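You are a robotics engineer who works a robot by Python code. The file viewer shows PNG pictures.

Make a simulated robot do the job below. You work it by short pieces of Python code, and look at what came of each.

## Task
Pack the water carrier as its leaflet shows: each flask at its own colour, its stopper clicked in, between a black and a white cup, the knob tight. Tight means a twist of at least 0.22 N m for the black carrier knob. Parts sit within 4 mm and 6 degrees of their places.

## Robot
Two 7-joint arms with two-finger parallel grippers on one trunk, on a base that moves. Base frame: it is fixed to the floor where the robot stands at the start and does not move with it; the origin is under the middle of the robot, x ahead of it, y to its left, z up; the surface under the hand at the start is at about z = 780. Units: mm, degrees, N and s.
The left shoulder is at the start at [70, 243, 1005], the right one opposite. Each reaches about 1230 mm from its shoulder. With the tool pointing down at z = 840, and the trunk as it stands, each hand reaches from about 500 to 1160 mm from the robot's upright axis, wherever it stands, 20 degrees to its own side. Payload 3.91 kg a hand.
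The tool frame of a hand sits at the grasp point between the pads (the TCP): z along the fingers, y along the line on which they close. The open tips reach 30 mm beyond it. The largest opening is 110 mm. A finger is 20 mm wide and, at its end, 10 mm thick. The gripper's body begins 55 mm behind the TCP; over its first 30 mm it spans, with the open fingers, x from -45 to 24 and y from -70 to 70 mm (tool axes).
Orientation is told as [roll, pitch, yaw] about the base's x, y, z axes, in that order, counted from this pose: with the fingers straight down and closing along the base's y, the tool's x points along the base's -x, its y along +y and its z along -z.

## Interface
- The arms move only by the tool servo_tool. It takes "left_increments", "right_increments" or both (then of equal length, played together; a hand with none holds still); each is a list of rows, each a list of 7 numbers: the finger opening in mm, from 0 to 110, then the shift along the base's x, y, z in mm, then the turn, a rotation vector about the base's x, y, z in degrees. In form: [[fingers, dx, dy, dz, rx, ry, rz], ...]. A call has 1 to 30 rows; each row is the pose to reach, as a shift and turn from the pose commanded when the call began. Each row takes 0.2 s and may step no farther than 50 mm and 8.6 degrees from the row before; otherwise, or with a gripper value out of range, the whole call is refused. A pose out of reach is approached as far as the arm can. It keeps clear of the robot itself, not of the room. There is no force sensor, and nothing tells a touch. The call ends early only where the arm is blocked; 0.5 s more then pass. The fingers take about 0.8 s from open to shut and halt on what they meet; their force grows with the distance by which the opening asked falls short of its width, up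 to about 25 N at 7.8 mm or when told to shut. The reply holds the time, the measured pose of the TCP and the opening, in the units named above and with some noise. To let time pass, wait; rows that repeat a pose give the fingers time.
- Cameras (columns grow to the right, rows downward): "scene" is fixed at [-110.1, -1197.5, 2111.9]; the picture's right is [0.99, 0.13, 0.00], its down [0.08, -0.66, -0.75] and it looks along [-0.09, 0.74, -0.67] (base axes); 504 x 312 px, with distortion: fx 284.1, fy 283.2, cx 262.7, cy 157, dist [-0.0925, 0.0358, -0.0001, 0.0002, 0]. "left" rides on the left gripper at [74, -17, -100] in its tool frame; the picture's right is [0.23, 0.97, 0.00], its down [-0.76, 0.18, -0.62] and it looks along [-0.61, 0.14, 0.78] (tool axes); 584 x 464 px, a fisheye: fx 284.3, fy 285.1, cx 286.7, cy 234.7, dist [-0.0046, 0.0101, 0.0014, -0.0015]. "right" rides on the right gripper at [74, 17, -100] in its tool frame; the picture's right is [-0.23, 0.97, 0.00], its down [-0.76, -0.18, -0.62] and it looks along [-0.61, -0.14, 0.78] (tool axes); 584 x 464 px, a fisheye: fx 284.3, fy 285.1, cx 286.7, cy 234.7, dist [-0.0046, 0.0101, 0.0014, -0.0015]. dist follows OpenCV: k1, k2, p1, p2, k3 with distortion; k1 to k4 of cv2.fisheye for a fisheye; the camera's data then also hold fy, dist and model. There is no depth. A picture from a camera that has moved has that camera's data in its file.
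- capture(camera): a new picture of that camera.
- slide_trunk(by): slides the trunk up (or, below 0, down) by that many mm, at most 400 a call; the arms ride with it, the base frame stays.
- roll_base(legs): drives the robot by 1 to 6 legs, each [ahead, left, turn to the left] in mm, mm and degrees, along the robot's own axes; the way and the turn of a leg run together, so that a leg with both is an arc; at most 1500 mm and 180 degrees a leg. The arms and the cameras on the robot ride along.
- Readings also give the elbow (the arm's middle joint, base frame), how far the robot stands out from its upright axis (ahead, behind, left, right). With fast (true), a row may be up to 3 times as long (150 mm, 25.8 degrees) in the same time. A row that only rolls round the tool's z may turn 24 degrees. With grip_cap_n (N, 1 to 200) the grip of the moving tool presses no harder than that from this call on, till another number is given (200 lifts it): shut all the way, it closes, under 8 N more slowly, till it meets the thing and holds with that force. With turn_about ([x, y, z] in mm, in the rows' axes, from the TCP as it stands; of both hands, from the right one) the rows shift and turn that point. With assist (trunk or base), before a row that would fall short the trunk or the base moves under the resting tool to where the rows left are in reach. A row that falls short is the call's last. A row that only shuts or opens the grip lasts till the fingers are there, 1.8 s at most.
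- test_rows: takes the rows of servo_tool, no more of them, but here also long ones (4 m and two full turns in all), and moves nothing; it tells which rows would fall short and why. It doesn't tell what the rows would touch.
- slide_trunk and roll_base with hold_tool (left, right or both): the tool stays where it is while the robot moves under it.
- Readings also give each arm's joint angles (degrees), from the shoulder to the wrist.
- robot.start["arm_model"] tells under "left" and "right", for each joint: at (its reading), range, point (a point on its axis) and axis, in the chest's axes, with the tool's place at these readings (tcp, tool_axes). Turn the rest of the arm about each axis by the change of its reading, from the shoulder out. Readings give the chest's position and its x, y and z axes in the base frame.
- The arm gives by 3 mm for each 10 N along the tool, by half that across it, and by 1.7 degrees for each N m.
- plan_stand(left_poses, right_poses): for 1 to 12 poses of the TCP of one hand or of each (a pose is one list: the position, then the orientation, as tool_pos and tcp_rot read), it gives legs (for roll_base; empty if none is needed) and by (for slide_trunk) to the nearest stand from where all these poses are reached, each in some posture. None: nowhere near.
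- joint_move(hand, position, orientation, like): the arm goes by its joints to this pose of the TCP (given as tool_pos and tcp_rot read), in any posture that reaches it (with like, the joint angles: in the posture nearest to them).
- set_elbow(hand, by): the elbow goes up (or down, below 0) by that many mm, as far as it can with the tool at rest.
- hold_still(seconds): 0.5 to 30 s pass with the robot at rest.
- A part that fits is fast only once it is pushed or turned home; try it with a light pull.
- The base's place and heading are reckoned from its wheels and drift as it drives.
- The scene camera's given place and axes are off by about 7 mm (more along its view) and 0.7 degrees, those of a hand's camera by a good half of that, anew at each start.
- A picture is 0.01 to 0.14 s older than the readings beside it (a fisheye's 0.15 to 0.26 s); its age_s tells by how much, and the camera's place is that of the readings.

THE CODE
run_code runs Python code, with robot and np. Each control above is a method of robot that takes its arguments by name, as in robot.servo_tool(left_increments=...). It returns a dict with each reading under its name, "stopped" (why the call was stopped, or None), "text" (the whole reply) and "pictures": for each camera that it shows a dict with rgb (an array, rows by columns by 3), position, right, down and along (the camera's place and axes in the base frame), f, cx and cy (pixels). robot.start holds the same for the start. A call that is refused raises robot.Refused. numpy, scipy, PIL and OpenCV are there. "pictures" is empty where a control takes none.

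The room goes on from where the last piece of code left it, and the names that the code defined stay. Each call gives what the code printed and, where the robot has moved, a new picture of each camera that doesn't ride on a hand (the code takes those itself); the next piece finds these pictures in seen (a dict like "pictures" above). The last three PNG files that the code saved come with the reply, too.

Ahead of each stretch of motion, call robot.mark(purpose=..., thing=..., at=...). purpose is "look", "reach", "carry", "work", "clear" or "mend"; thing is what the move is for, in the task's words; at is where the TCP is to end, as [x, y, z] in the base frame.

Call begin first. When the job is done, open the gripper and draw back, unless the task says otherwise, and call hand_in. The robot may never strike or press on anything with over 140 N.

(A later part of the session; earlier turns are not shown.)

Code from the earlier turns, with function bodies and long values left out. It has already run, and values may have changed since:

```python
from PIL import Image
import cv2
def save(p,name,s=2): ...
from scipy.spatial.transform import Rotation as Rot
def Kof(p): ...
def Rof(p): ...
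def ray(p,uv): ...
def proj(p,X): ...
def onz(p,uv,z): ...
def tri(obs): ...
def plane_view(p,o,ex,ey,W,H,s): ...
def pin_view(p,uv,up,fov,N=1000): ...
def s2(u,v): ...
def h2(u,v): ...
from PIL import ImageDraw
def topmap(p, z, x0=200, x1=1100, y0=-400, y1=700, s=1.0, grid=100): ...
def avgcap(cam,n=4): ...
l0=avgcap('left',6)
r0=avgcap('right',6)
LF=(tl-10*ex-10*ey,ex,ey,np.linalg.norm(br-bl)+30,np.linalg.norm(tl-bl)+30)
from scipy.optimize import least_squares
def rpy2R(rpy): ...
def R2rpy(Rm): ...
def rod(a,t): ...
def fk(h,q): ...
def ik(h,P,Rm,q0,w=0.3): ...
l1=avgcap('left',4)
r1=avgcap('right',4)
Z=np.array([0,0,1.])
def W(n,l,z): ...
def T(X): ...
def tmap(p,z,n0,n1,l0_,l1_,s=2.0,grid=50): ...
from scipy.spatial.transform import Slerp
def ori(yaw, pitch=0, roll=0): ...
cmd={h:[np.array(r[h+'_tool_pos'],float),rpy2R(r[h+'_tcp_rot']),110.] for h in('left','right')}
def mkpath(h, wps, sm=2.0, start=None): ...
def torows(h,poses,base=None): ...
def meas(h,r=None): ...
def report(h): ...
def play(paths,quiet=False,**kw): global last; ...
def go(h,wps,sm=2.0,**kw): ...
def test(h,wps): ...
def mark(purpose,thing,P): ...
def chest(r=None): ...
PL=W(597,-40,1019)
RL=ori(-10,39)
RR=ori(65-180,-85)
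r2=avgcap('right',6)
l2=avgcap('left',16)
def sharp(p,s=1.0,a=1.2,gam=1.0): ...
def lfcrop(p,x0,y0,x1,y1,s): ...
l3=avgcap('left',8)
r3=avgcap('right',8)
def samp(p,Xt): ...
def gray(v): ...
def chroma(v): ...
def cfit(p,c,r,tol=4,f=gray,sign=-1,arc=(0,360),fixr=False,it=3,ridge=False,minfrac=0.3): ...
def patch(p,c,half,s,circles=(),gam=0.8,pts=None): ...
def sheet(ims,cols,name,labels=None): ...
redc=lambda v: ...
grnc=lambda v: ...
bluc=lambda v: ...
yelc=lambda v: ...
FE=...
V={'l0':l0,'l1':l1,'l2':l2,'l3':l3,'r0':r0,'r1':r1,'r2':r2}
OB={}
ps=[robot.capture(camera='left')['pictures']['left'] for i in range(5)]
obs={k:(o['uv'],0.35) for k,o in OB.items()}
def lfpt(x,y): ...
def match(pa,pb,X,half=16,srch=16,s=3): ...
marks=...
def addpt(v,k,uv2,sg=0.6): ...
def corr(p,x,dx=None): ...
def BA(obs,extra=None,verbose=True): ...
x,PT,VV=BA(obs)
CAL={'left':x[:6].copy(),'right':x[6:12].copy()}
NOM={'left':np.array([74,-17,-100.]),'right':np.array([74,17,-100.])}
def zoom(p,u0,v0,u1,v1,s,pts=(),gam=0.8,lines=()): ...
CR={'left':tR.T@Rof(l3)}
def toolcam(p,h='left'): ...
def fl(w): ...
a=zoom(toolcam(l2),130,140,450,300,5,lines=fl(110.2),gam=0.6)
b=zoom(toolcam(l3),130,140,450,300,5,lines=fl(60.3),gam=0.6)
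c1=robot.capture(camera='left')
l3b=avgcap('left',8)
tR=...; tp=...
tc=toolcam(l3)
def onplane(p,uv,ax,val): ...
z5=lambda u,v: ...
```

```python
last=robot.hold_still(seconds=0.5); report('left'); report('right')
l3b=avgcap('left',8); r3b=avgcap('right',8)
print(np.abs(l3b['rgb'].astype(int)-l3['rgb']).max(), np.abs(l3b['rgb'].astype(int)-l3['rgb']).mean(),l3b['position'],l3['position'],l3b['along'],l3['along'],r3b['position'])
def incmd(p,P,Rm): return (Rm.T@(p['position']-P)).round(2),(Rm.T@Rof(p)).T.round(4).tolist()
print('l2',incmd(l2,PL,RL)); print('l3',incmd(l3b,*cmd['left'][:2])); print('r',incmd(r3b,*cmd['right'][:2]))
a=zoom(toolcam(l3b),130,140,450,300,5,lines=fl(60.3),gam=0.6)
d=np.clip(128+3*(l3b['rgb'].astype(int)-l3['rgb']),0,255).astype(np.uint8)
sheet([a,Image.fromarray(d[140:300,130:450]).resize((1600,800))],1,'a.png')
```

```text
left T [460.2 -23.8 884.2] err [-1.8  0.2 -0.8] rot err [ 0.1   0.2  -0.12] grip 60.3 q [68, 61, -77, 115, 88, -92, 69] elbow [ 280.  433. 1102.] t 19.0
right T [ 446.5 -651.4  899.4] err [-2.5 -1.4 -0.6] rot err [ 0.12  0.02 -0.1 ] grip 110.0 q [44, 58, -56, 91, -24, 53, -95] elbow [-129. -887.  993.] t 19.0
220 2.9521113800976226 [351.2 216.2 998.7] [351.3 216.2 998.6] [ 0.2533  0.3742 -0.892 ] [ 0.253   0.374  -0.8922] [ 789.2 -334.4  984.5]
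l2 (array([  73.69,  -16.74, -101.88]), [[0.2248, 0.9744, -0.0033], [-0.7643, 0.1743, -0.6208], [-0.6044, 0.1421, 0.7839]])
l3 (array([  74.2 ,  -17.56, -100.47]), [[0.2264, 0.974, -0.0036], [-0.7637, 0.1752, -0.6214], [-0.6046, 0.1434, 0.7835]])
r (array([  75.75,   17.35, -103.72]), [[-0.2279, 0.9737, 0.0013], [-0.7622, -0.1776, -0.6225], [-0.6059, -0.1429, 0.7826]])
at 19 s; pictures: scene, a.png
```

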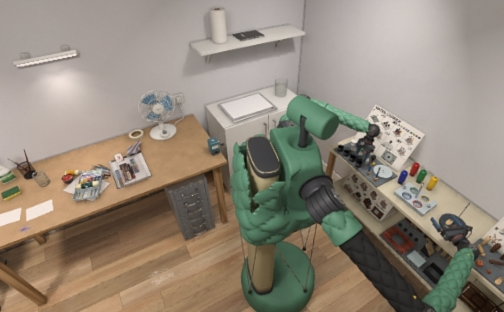

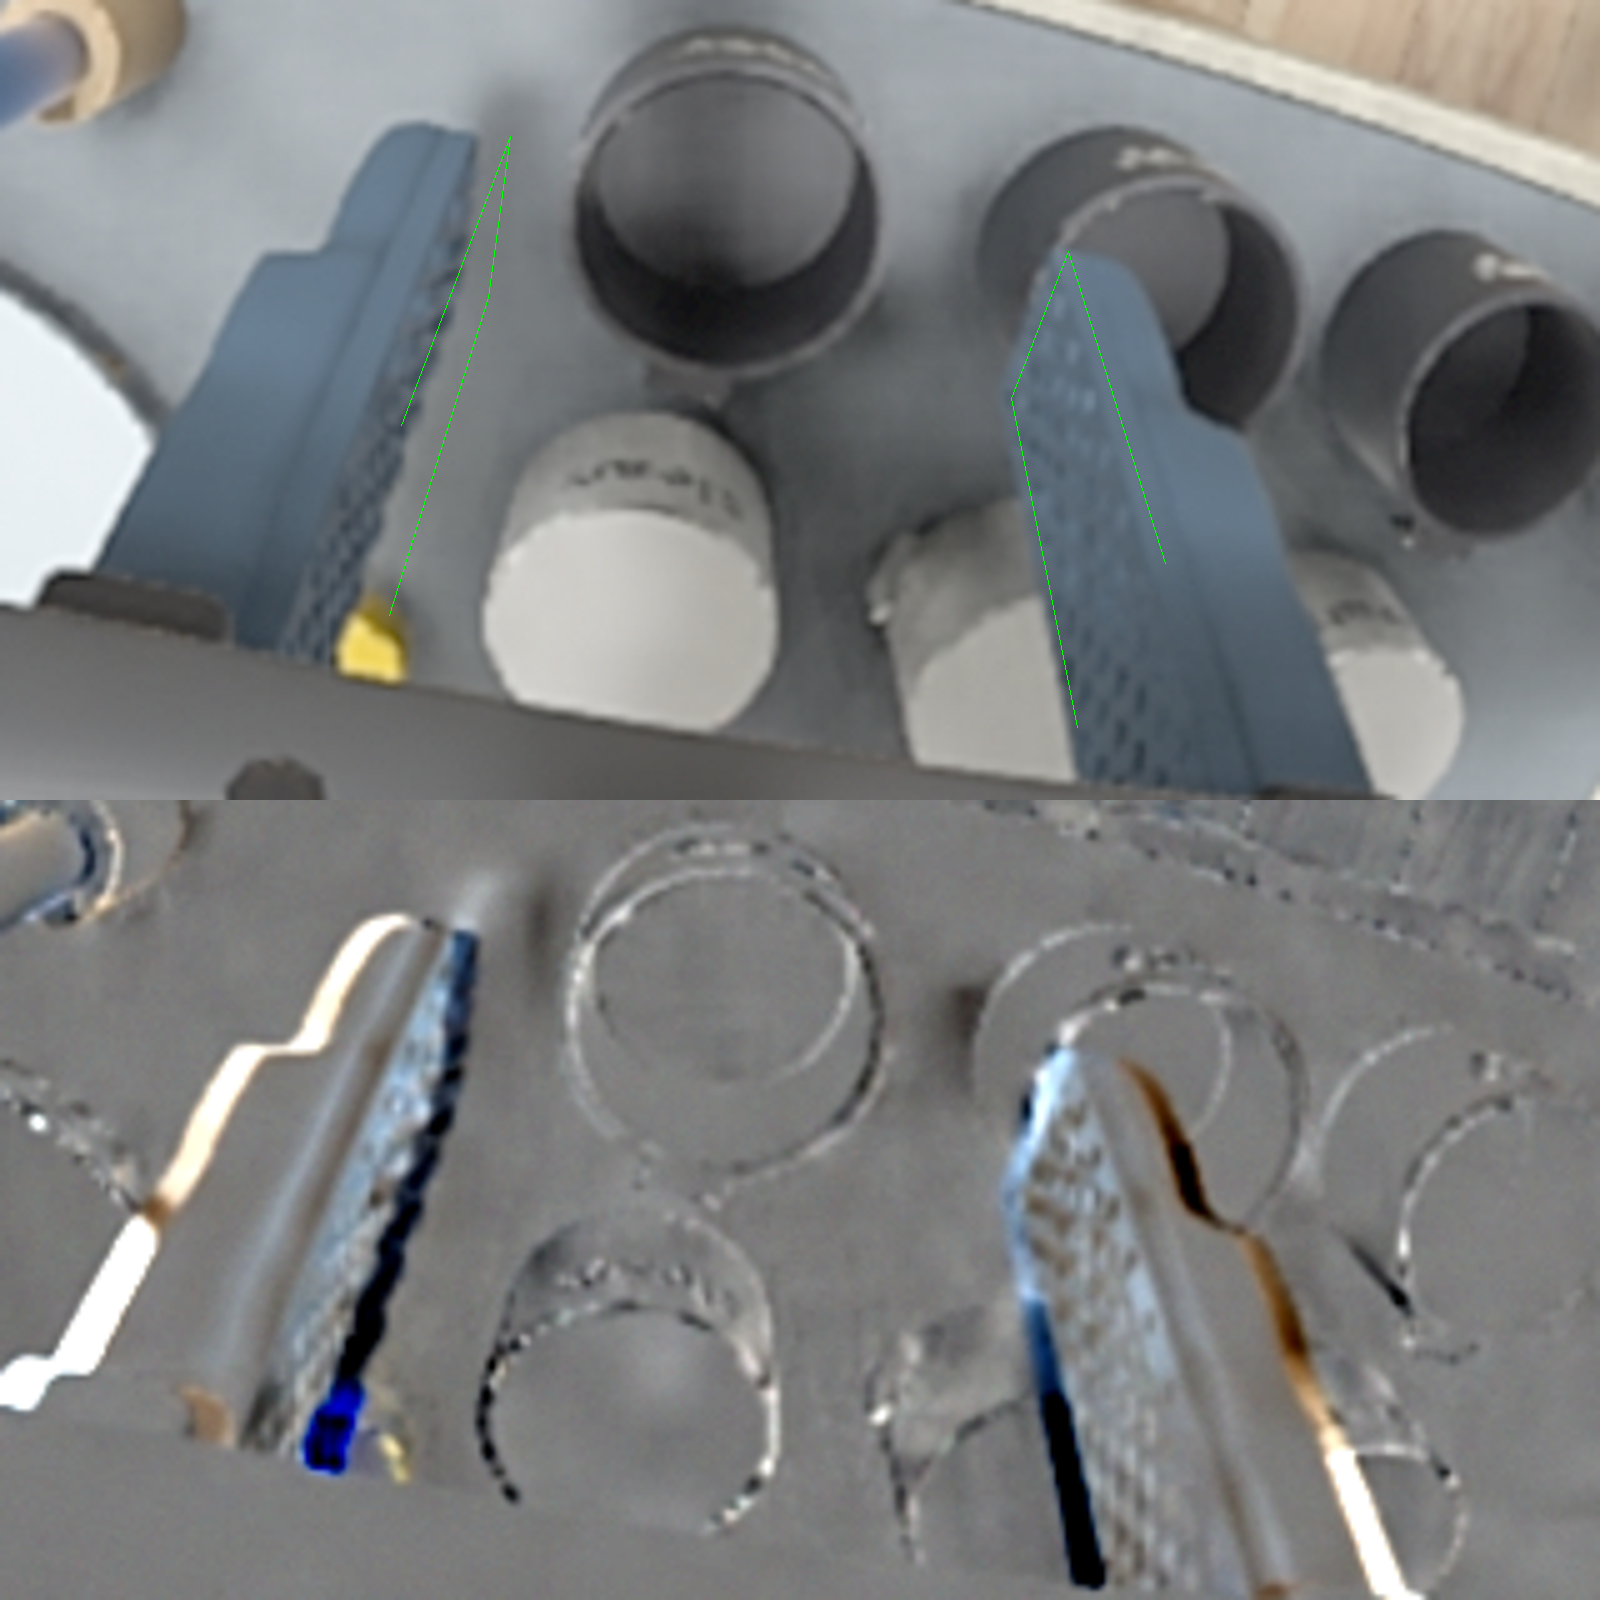

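```python
CR['left']=np.array([[0.2264,0.974,0],[-0.7627,0.1773,-0.6219],[-0.6057,0.1408,0.7831]]).T
CR['right']=np.array([[-0.2264,0.974,0],[-0.7627,-0.1773,-0.6219],[-0.6057,-0.1408,0.7831]]).T
print(rpy2R([0,0,0]).T@Rof(l0))
for h in CR: u,s,vt=np.linalg.svd(CR[h]); CR[h]=u@vt
V['l3']=l3b; l3=l3b; V['r2']=r3b
for k in 'w1 k1 k3 k4'.split():
    c,r,f,sg=FE[k]; o=cfit(l3,PT[k],r,tol=3,f=f,sign=sg,ridge=k[0]=='k',it=4); obs['l3',k]=(o['uv'],0.3); print(k,o['c'].round(1),round(o['r'],1),o['mad'])
for k in 'Rb Rr Rg Ry'.split():
    c,r,f,sg=FE[k]; o=cfit(r3b,c,26.3,tol=3,f=f,sign=1,ridge=True,it=4); obs['r2',k]=(o['uv'],0.3); print(k,o['c'].round(1),round(o['r'],1),o['mad'])
tips={110.2:[z5(245,100),z5(241,255),z5(1262,302),z5(1200,432)],60.3:[z5(476,135),z5(464,290),z5(1055,253),z5(1005,385)]}
screws=[h2(208,562),h2(370,599),h2(782,652),h2(900,656)]
def extra(x,X):
    q=dict(l3); q['position']=NOM['left']; q['right'],q['down'],q['along']=CR['left'].T; q=corr(q,x[:6]); res=[]
    for w,uvs in tips.items():
        P_=np.array([onplane(q,uv,2,30) for uv in uvs]); res+=[P_[:,1].mean()/0.4,P_[:,0].mean()/0.7]
    S=np.array([onplane(q,uv,0,24) for uv in screws]); res+=[S[:,1].mean()/1.0,(S[0,2]-S[3,2])/0.6]
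    extra.S=S
    return np.array(res)
x,PT,VV=BA(obs,extra); print(extra(x,None).round(2),extra.S.round(1))
CAL={'left':x[:6].copy(),'right':x[6:12].copy()}
```

```text
[[ 2.26300949e-01 -7.63363770e-01 -6.05031929e-01]
 [ 9.74057293e-01  1.77019152e-01  1.40984432e-01]
 [-5.20168614e-04 -6.21240674e-01  7.83619649e-01]]
w1 [523.9 -30.2 823.4] 21.5 0.19312493049928037
k1 [460.4 -28.9 825.2] 20.4 0.09987130888503515
k3 [463.7  95.  822.9] 20.7 0.10254447334022743
k4 [464.8 157.  823.5] 21.6 0.20114994473140335
Rb [ 515.5 -390.7  808. ] 26.2 0.4107857303053102
Rr [ 517.6 -469.6  808. ] 26.2 0.19503382775860345
Rg [ 592.  -389.5  808. ] 26.6 0.32171369380713877
Ry [ 595.1 -468.1  808. ] 25.9 0.30209203713243404
cost 14.311312668958307 89
left [ 3.44  1.26 -2.56  0.11 -0.15  0.09] [0.35 0.45 0.68 0.1  0.08 0.08] 
right [-1.56  0.95  1.29  0.08  0.26 -0.67] [1.16 1.37 1.21 0.15 0.11 0.11] 
base [-0.22 -4.    0.34]
D [ 554.5 -158.8  804.4] [0.7 0.8 1.1] | Dh [ 554.3 -158.9  808.1] [0.6 0.8 1.1] | Rb [ 514.7 -387.9  805.9] [0.6 0.8 0.9] | Rg [ 592.7 -384.9  806.1] [0.6 0.8 0.9] | Rr [ 517.5 -466.4  805.7] [0.7 0.9 0.9] | Ry [ 596.  -463.4  805.8] [0.7 0.9 0.9] | b1 [ 452.7 -185.9  915.1] [1.6 1.5 3.1] | b2 [ 453.8 -120.8  916.6] [1.4 0.8 1.5] | fb [ 593.3 -280.5  887.4] [0.6 1.1 2.6] | k1 [460.3 -25.9 825.5] [0.6 0.6 1.9] | k3 [463.9  99.4 823.3] [0.6 0.8 1. ] | k4 [465.1 162.1 824. ] [0.7 0.9 0.9] | mA [757.1 158.  971.9] [1.  2.3 1. ] | mB [759.9 -42.4 973.8] [1.3 1.  0.8] | mC [712.2 157.2 897.4] [0.7 0.8 1. ] | mE [714.5  55.9 899.1] [0.7 0.7 0.9] | mF [718.3 -44.2 903.2] [1.1 0.9 1.1] | mH [673.8 106.4 830.8] [0.7 0.8 1.1] | mI [674.8 -95.  826.6] [0.9 0.6 1.1] | mJ [695.3 -36.2 863.3] [0.7 0.7 1. ] | matL [433.7 197.9 787.9] [1.  1.3 1.5] | matR [ 423.3 -230.3  788.8] [0.9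 1.  1.6] | sb [595.5 118.4 811.7] [0.7 0.7 1.1] | sg [594.7  72.9 811.3] [0.7 0.7 1.1] | sr [594.1  26.9 810.4] [0.8 0.8 1.9] | sy [551.8 -73.5 807.4] [0.6 0.8 1.2] | tabL [424.  245.9 779.3] [1.1 1.3 1.6] | w1 [525.2 -27.4 822.9] [0.5 0.6 0.9] | w2 [528.2  39.6 822.9] [0.8 0.9 1.6] | w3 [528.   97.9 822.8] [0.8 0.9 1.6] | w4 [595.9 163.7 823. ] [0.7 1.  1.3] | 
l0 [-0.04 -0.07  0.07 -0.02  0.   -0.01] {}
l1 [-0.05  0.02  0.03  0.01  0.01 -0.  ] {'b2': [-1.1, 0.4], 'matR': [-0.7, 0.6]}
l2 [ 0.06 -0.04 -0.07 -0.01 -0.01  0.  ] {}
l3 [ 0.08  0.08 -0.02  0.01 -0.   -0.01] {}
r0 [ 0.04  0.05 -0.    0.01 -0.01  0.  ] {}
r1 [-0.03 -0.03 -0.   -0.01  0.01  0.02] {}
r2 [-0.06 -0.01 -0.01 -0.    0.01  0.01] {}
[-0.56 -0.42 -0.15  0.15 -0.06 -0.72] [[ 24.  -45.5 -65.6]
 [ 24.  -25.1 -65.5]
 [ 24.   24.8 -65.4]
 [ 24.   45.5 -65.2]]
at 19 s; pictures: none, as the robot has not moved
```

```python
def cap(h,n=6):
    p=avgcap(h,n); q=corr(p,CAL[h]); q['raw']=p
    Rt=Rof(p)@CR[h].T; q['tR']=Rt; q['tP']=np.array(p['position'])-Rt@NOM[h]; return q
def circ(c,r,n=48): return [W(c[0]+r*np.cos(a),c[1]+r*np.sin(a),c[2]) for a in np.linspace(0,2*np.pi,n,endpoint=False)]
pl=cap('left'); pr=cap('right')
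print(T(pl['tP']-cmd['left'][0]).round(2))
def dial(p,c,half=36,s=11,r=27,gam=0.55,step=10):
    im=patch(p,c,half,s,[(c,21.5)],gam); d=ImageDraw.Draw(im)
    for a in range(-180,180,step):
        u=lambda rr:((half-rr*np.sin(np.radians(a)))*s,(half-rr*np.cos(np.radians(a)))*s)
        d.line([u(r+3),u(r+5)],fill=(0,255,0))
        if a%30==0: d.text(u(r+6),str(a),fill=(255,0,0))
    return im
k1=cfit(pl,(460.3,-26,823.5),20.5,tol=2,sign=1,ridge=True); print(k1['c'],k1['r'])
sheet([dial(pl,k1['c']),dial(pl,(463.9,99.4,823.5)),dial(VV['l1'],(460.3,-26,822)),dial(VV['l1'],(462,37,822))],2,'a.png')
pts=[]
for k in('Rb','Rr','Rg','Ry'):
    pts+=circ(PT[k],22.7,36)+circ(PT[k]-[0,0,20],22.7,36)
ctr=np.mean([PT[k] for k in('Rb','Rr','Rg','Ry')],0); print(ctr)
for z in(806,900,910,920,930,940): pts+=circ([ctr[0],ctr[1],z],6,12)
zoom(pr,220,50,410,240,8,pts).save('b.png')
print(tri([(VV['r0'],h2(535,162)),(pr,h2(562,135))]), T(tri([(VV['r0'],h2(535,162)),(pr,h2(562,135))])[0]))
```

```text
[-0.25 -0.22  0.48]
[460.71805268 -25.81355531 823.5       ] 20.897711560022906
[ 555.21791924 -425.63229776  805.89437218]
(array([6.98572663e+02, 1.57003361e-01, 9.26480773e+02]), [array([0., 0.]), array([-0.,  0.])]) [ 555.05169708 -424.17143206  926.48077307]
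at 19 s; pictures: a.png, b.png
```

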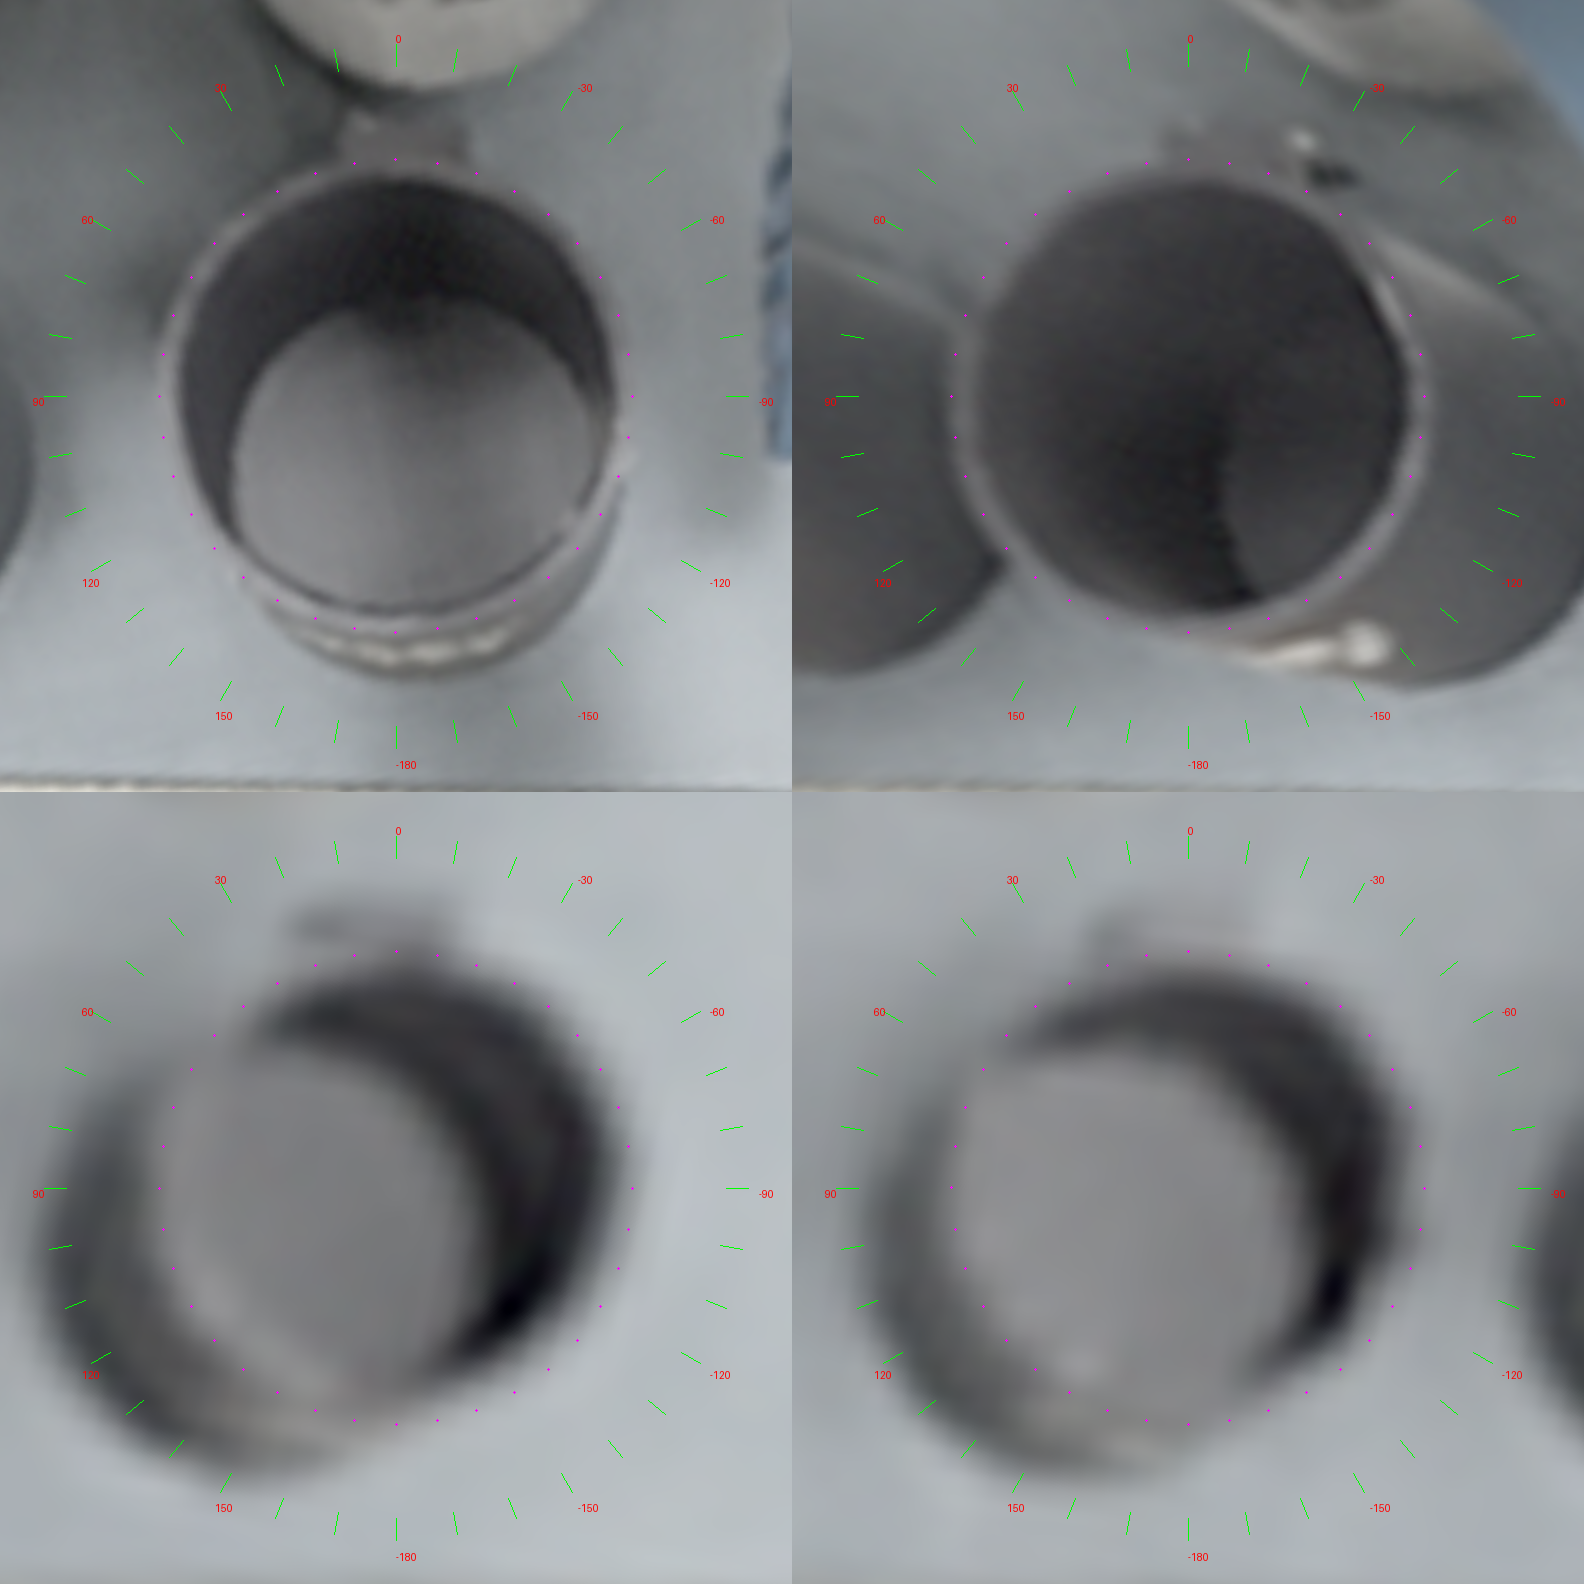

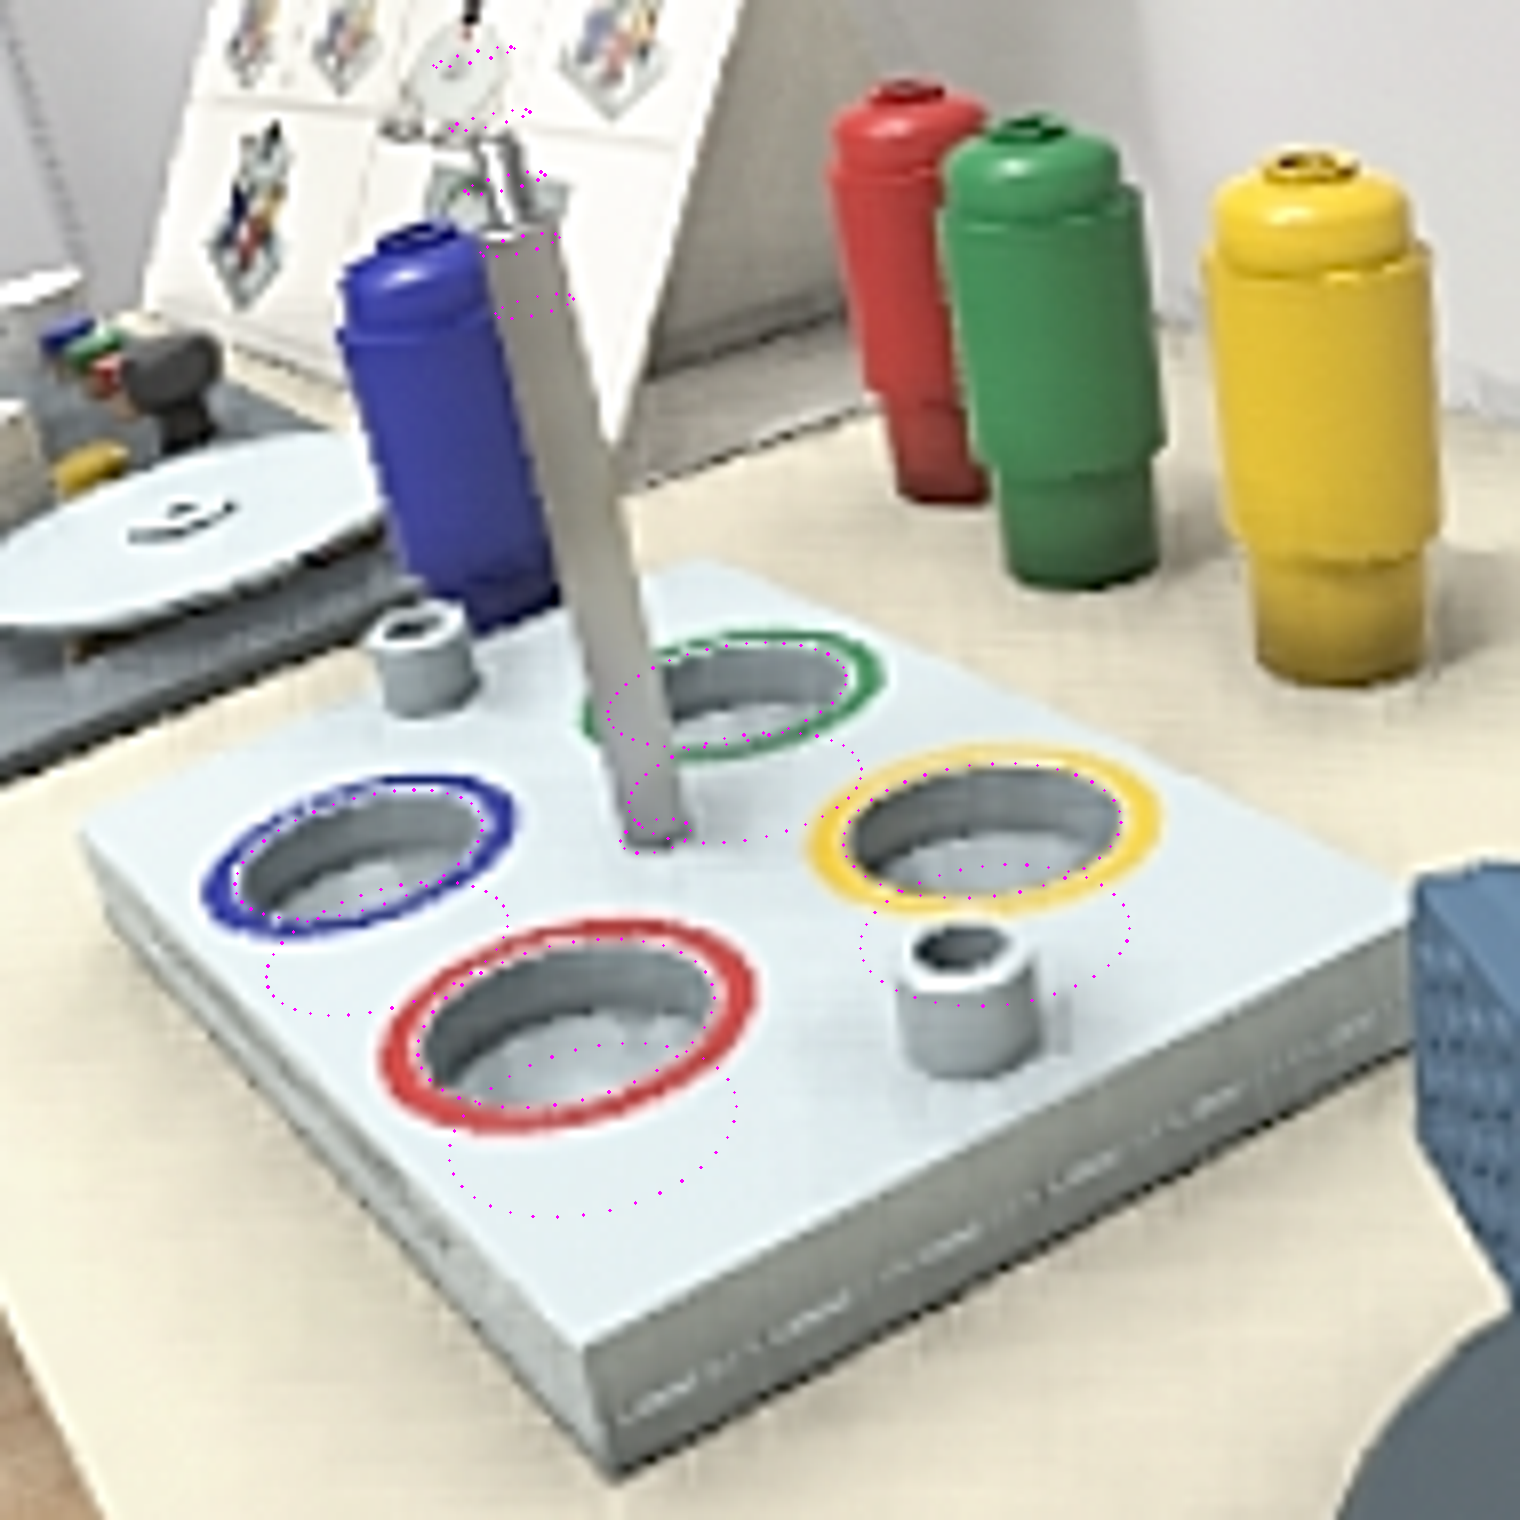

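```python
tc=toolcam(l3); print('step',onplane(tc,z5(330,250),0,10).round(1),onplane(tc,z5(265,255),0,10).round(1),onplane(tc,z5(395,130),0,10).round(1),onplane(tc,z5(105,565),0,10).round(1))
def box(x0,x1,y0,y1,z0,z1,st=5):
    g=np.stack(np.meshgrid(*[np.linspace(a,b,max(2,int((b-a)/st)+1)) for a,b in((x0,x1),(y0,y1),(z0,z1))],indexing='ij'),-1)
    m=np.ones(g.shape[:3],bool); m[1:-1,1:-1,1:-1]=False; return g[m]
BODY=np.vstack([box(-45,24,-70,70,-85,-55),box(-48,42,-70,70,-150,-85),box(52,98,-42,8,-130,-80),box(-55,55,-55,55,-245,-150,10)])
def fingers(w):
    f=np.vstack([box(-10,10,w/2,w/2+10,6,30,3),box(-11,11,w/2,w/2+19,-55,6,4)]); return np.vstack([f,f*[1,-1,1]])
PLY=2.2
RING={k:PT['R'+k[0]][:2].copy() for k in('blue','red','green','yellow')}; POST=ctr[:2].copy()
def platept(a,b): t=np.radians(PLY); return POST+[a*np.cos(t)-b*np.sin(t),a*np.sin(t)+b*np.cos(t)]
OBJ={'post':[*POST,7.5,912],'stud':[*POST,4,927],'sockL':[*platept(0,88),10,821],'sockR':[*platept(0,-88),10,821],
 'k1':[460.7,-25.8,21.7,823.5],'k2':[462.3,36.8,21.7,823.5],'k3':[463.9,99.4,21.7,823.5],'k4':[465.3,162,21.7,823.5],
 'w1':[525.2,-27.4,22,823],'w2':[528.2,39.6,22,823],'w3':[528,97.9,22,823],'w4':[595.9,163.7,22,823],
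 'sb':[595.5,118.4,11,812],'sg':[594.7,72.9,11,812],'sr':[594.1,26.9,11,812],'sy':[551.8,-73.5,11,808],'knob':[595,-27,18,828],'disc':[554.5,-158.8,62,808],
 'b1':[452.7,-185.9,6,917],'b2':[453.8,-120.8,6,917],'h1':[452.7,-185.9,11,815],'h2':[453.8,-120.8,11,815],
 'fb':[593.3,-280.5,22,888],'fr':[726,-274,22,888],'fg':[712,-340,22,888],'fy':[718,-417,22,888],'rod':[620,-685,15,1010],'stand':[590,-685,82,800]}
def clear(poses,held=None,skip=(),sub=3,start=None,thr=14):
    out={}; prev=start or cmd['left']
    for i,pz in enumerate(poses):
        sl=Slerp([0,1],Rot.from_matrix(np.array([prev[1],pz[1]])))
        for t in np.arange(1,sub+1)/sub:
            P=prev[0]+(pz[0]-prev[0])*t; Rm=sl(t).as_matrix(); g=prev[2]+(pz[2]-prev[2])*t
            parts={'body':BODY,'fing':fingers(max(g,held[1]) if held else g)}
            if held: parts['held']=held[0]
            for pn,pts in parts.items():
                X=T(pts@Rm.T+P); ds={}
                for k,o in OBJ.items():
                    if k in skip: continue
                    dr=np.hypot(X[:,0]-o[0],X[:,1]-o[1])-o[2]; dz=X[:,2]-o[3]
                    if len(o)>4: dz=np.maximum(dz,o[4]-X[:,2])
                    ds[k]=np.min(np.where((dr<0)&(dz<0),np.maximum(dr,dz),np.hypot(np.maximum(dr,0),np.maximum(dz,0))))
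                m=(X[:,1]>-205)&(X[:,1]<215)&(X[:,2]<1060)
                if m.any(): ds['leaflet']=np.min(((648+(X[m,2]-785)*0.575)-X[m,0])*0.867)
                ds['wall']=845-X[:,0].max()
                if pn!='held':
                    m=(np.abs(X[:,0]-POST[0])<80)&(np.abs(X[:,1]-POST[1])<110)
                    if m.any(): ds['plate']=X[m,2].min()-806
                    ds['mat']=X[:,2].min()-788
                rp=cmd['right']; Y=(pts@Rm.T+P-rp[0])@rp[1]; e=np.maximum(np.abs(Y-[0,0,-60])-[12,75,90],0); e2=np.maximum(np.abs(Y-[25,0,-125])-[73,72,70],0)
                ds['righthand']=min(np.linalg.norm(e,axis=1).min(),np.linalg.norm(e2,axis=1).min())
                for k,d in ds.items():
                    if d<out.get((pn,k),(thr,))[0]: out[pn,k]=(round(float(d),1),i)
        prev=pz
    return out
def heldcyl(P,Rm,c,r,z0,z1):
    pts=np.array([x for z in np.linspace(z0,z1,max(2,int((z1-z0)/6))) for x in circ([c[0],c[1],z],r,24)]+circ([c[0],c[1],z0],r/2,12)); return ((pts-P)@Rm,2*r)
def grasp_pose(c,z,yaw,pitch=0,zt=23):
    Rm=ori(yaw,pitch); return W(c[0],c[1],z)-zt*Rm[:,2],Rm
Pg,Rg=grasp_pose(OBJ['k1'],816,-1.5,-12)
ps=mkpath('left',[(Pg+25*Z,Rg,51,25),(Pg,Rg,51,15)],1.5); print(len(ps),clear(ps))
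mark('reach','black cup',Pg)
play({'left':ps})
def grip(h,w,n=1,**kw):
    p=cmd[h]; r=play({h:[[p[0],p[1],w]]*n},quiet=True,**kw); print('grip',r[h+'_gripper_width']); return r
pl=cap('left'); print(T(pl['tP']-cmd['left'][0]).round(2)); save(pl,'l.png')
```

```text
step [ 10.  -39.5   1.9] [ 10.  -44.7  -0.6] [ 10.  -39.6  26.7] [ 10.  -44.  -40.1]
4 {('fing', 'k1'): (3.8, 2), ('fing', 'k2'): (5.2, 2)}
left T [464.7 -25.5 847.4] err [-0.8  0.5  8.9] rot err [-0.96  0.53 -0.29] grip 50.3 q [66, 60, -79, 113, 87, -89, 66] elbow [ 283.  427. 1089.] t 20.2
[ 0.3   0.66 10.02]
at 20 s; pictures: scene, l.png
```

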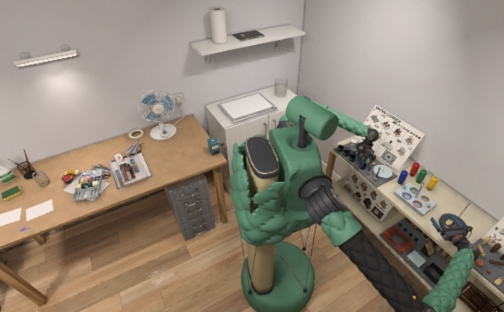

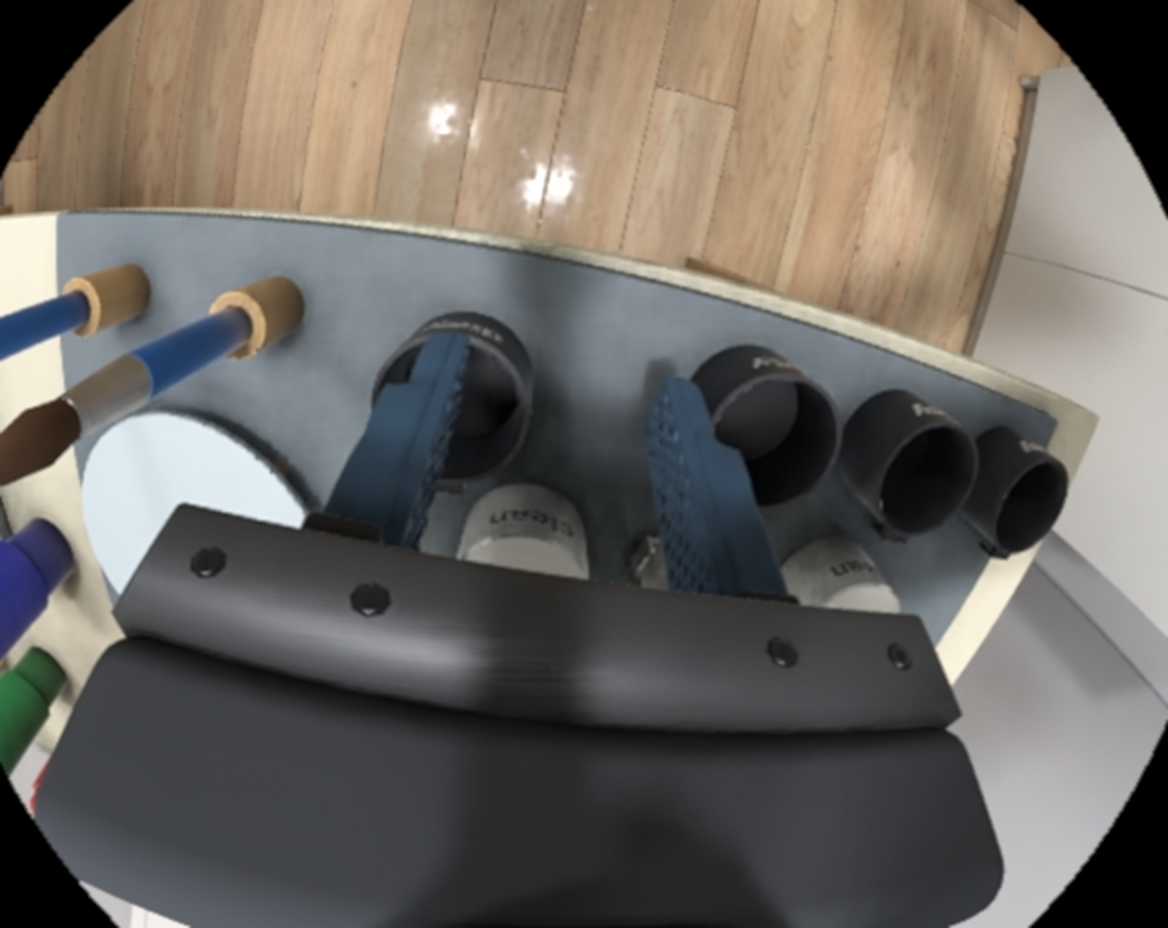

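```python
print(last['text'])
print([ (T(p).round(1).tolist(),round(g,1)) for p,rr,g in ps])
pl=cap('left'); pr=cap('right')
zoom(pl,150,120,430,290,6,circ([460.7,-25.8,823.5],21.5),gam=0.55).save('a.png')
zoom(pr,150,40,260,160,10,circ([460.7,-25.8,823.5],21.5),gam=0.6).save('b.png')
```

```text
clock: 20.2
left_tool_pos: [384.6, 262.0, 847.4]
left_tcp_rot: [-1.0, 12.5, 35.4]
left_gripper_width: 50.3
left_joint angles: [66.1, 59.8, -79.4, 113.1, 86.6, -89.2, 65.8]
left_elbow: [-34.6, 511.2, 1089.1]
right_tool_pos: [750.1, -246.9, 899.6]
right_tcp_rot: [-0.5, 85.2, -78.0]
right_gripper_width: 110.0
right_joint angles: [43.8, 57.9, -55.8, 90.7, -24.0, 53.2, -94.8]
right_elbow: [435.3, -783.2, 992.7]
left joints allow a turn about the tool's z of: [230.0, -100.0]
trunk travel left (down, up): [-650.0, 290.0]
robot x, y, heading: [-103.1, -262.2, 22.2]
stands out: [865.0, 270.0, 778.0, 779.0]
chest position: [-94.1, -260.2, 1204.3]
chest axes: [[0.9272, 0.3745, -0.006], [-0.3745, 0.9272, 0.001], [0.006, 0.0013, 1.0]]
[([463.3, -24.7, 876.5], 56.5), ([465.3, -25.8, 858.0], 51.5), ([465.5, -25.9, 843.7], 51.0), ([465.5, -25.9, 838.5], 51.0)]
at 20 s; pictures: a.png, b.png
```

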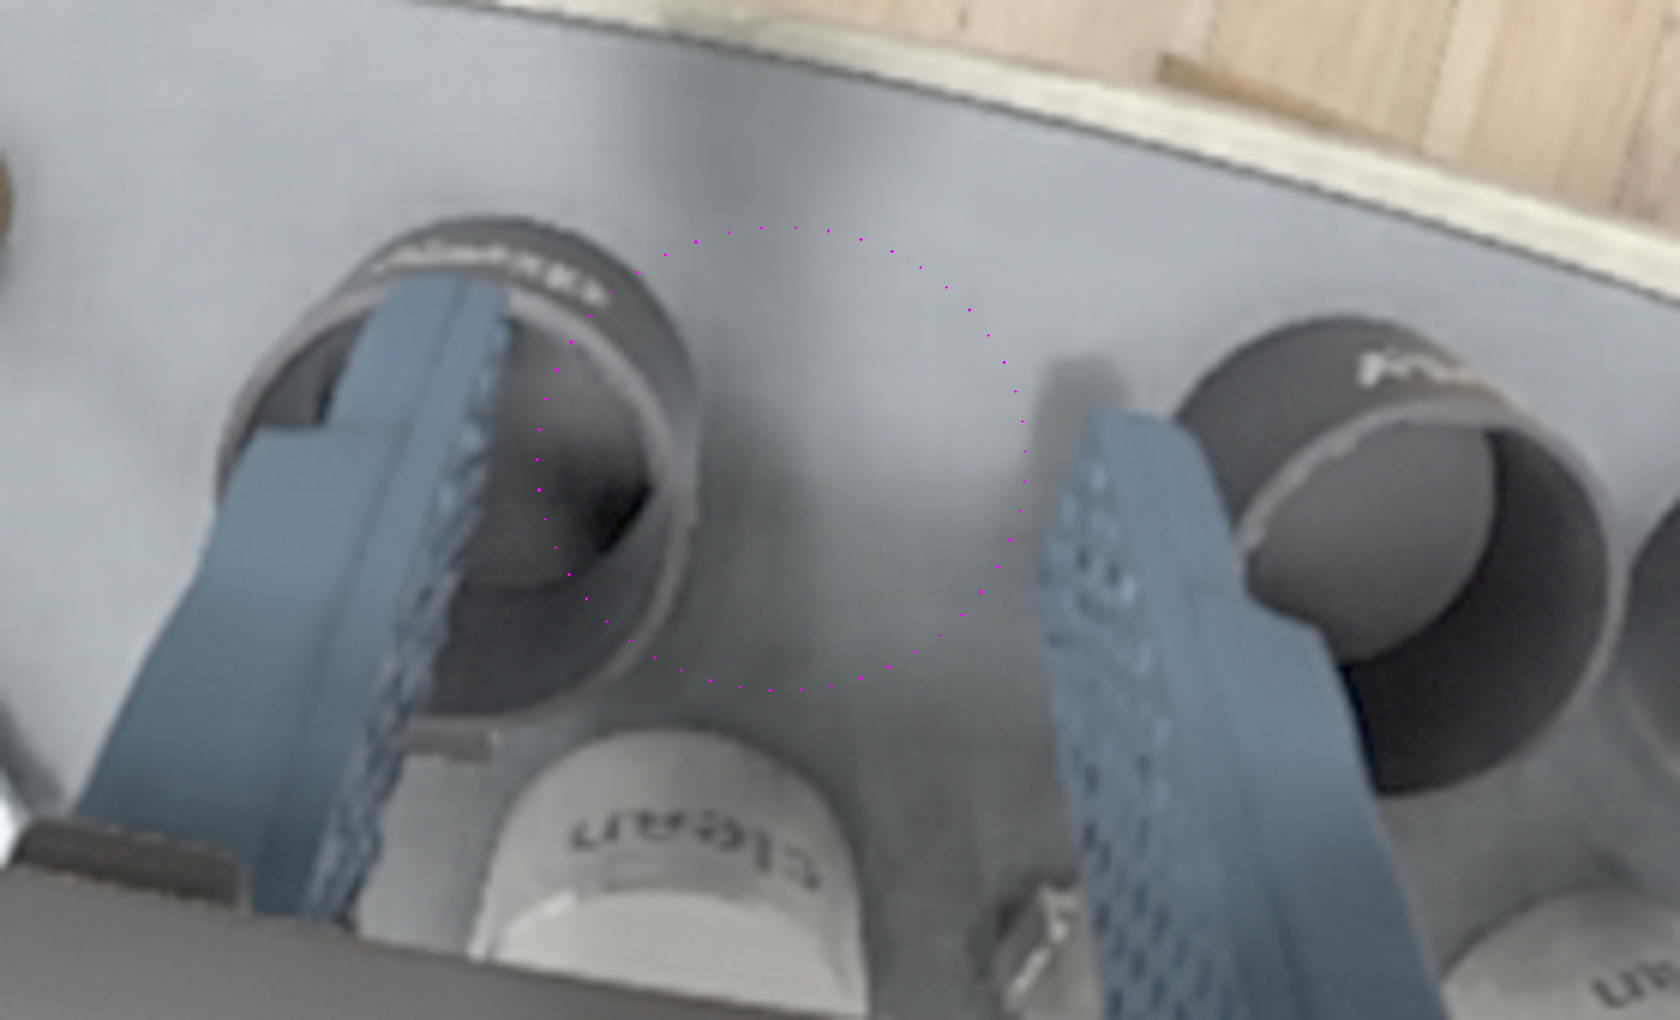

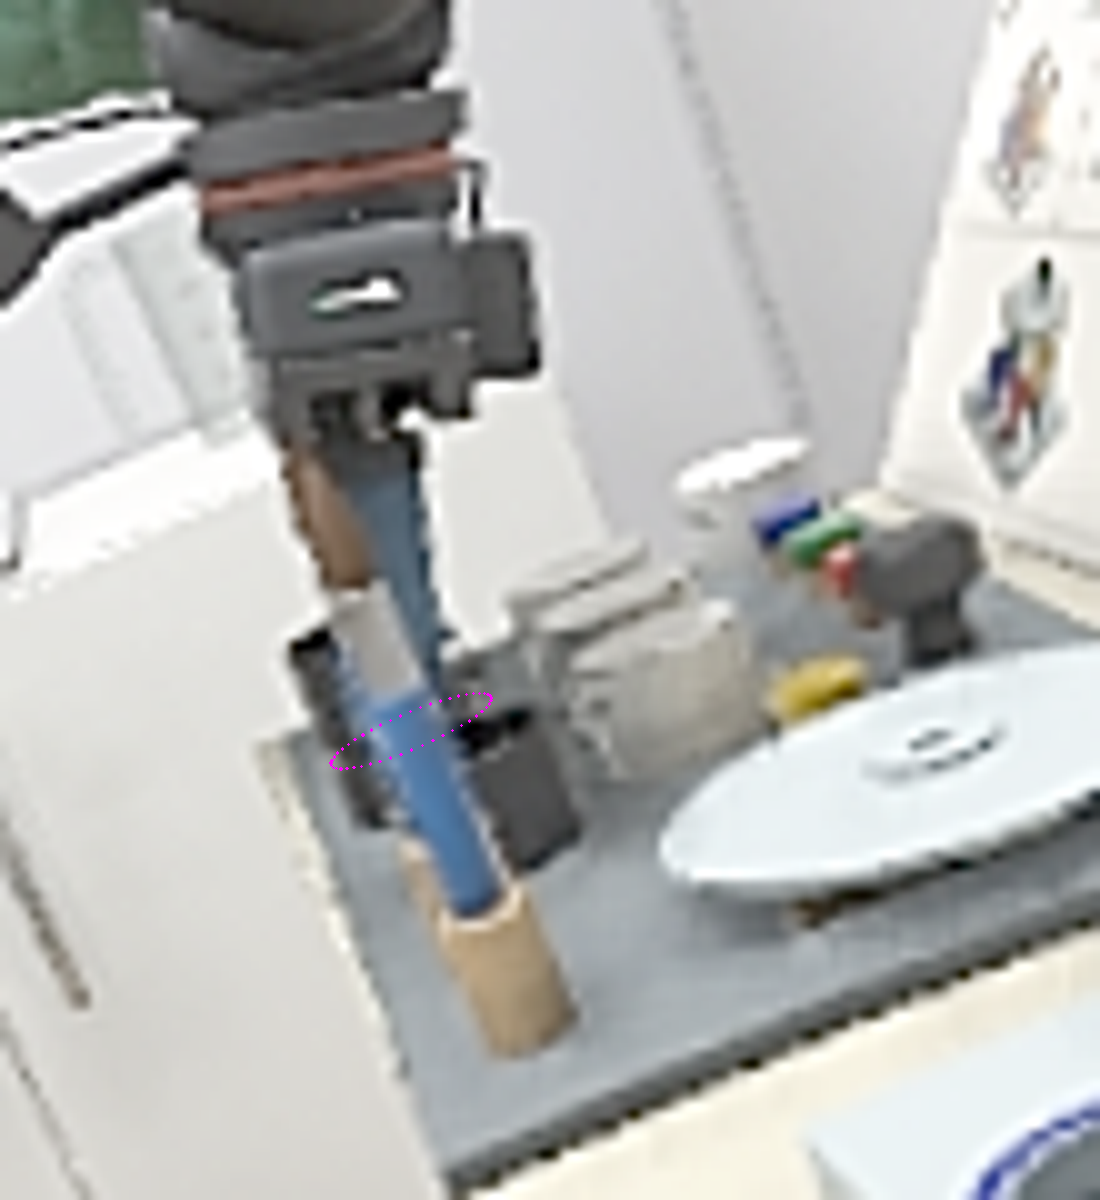

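```python
o=cfit(pl,(464,-54,823.5),20.6,tol=3,sign=1,ridge=True,arc=[(0,170),(215,275)]); print(o['c'],o['r'],o['mad'])
OBJ['k1'][:2]=o['c'][:2]
Pg,Rg=grasp_pose(OBJ['k1'],816,-1.5,-22)
ps=mkpath('left',[(cmd['left'][0]+32*Z,None,51,20),(Pg+34*Z,Rg,56,20)],1.0); print(len(ps),clear(ps,skip=('k1',)))
mark('mend','black cup',Pg+34*Z)
for p in ps: p[2]=56.
play({'left':ps})
def look(n=6,hold=True):
    global last,pl,pr
    if hold: last=robot.hold_still(seconds=0.5)
    pl=cap('left',n); pr=cap('right',n)
    print('true-cmd',T(pl['tP']-cmd['left'][0]).round(2),T(Rot.from_matrix(pl['tR']@cmd['left'][1].T).as_rotvec(degrees=True)).round(2),'grip',last['left_gripper_width'])
look()
o=cfit(pl,(*OBJ['k1'][:2],823.5),20.6,tol=3,sign=1,ridge=True); print(o['c'],o['r'],o['mad'])
save(pl,'l.png'); dial(pl,o['c']).save('a.png')
```

```text
[469.12067347 -54.90821455 823.5       ] 21.868779402845806 0.22552985079098775
4 {('fing', 'k2'): (5.4, 0)}
left T [478.5 -54.9 870.4] err [ 0.8  0.2 -0.9] rot err [-0.1  -0.1  -0.16] grip 55.3 q [68, 55, -78, 108, 96, -96, 66] elbow [ 310.  392. 1083.] t 22.2
true-cmd [0.29 0.69 1.06] [-0.04 -0.25  0.04] grip 55.3
[469.44719807 -54.12001178 823.5       ] 20.89864603629186 0.04394999202064653
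at 23 s; pictures: scene, l.png, a.png
```

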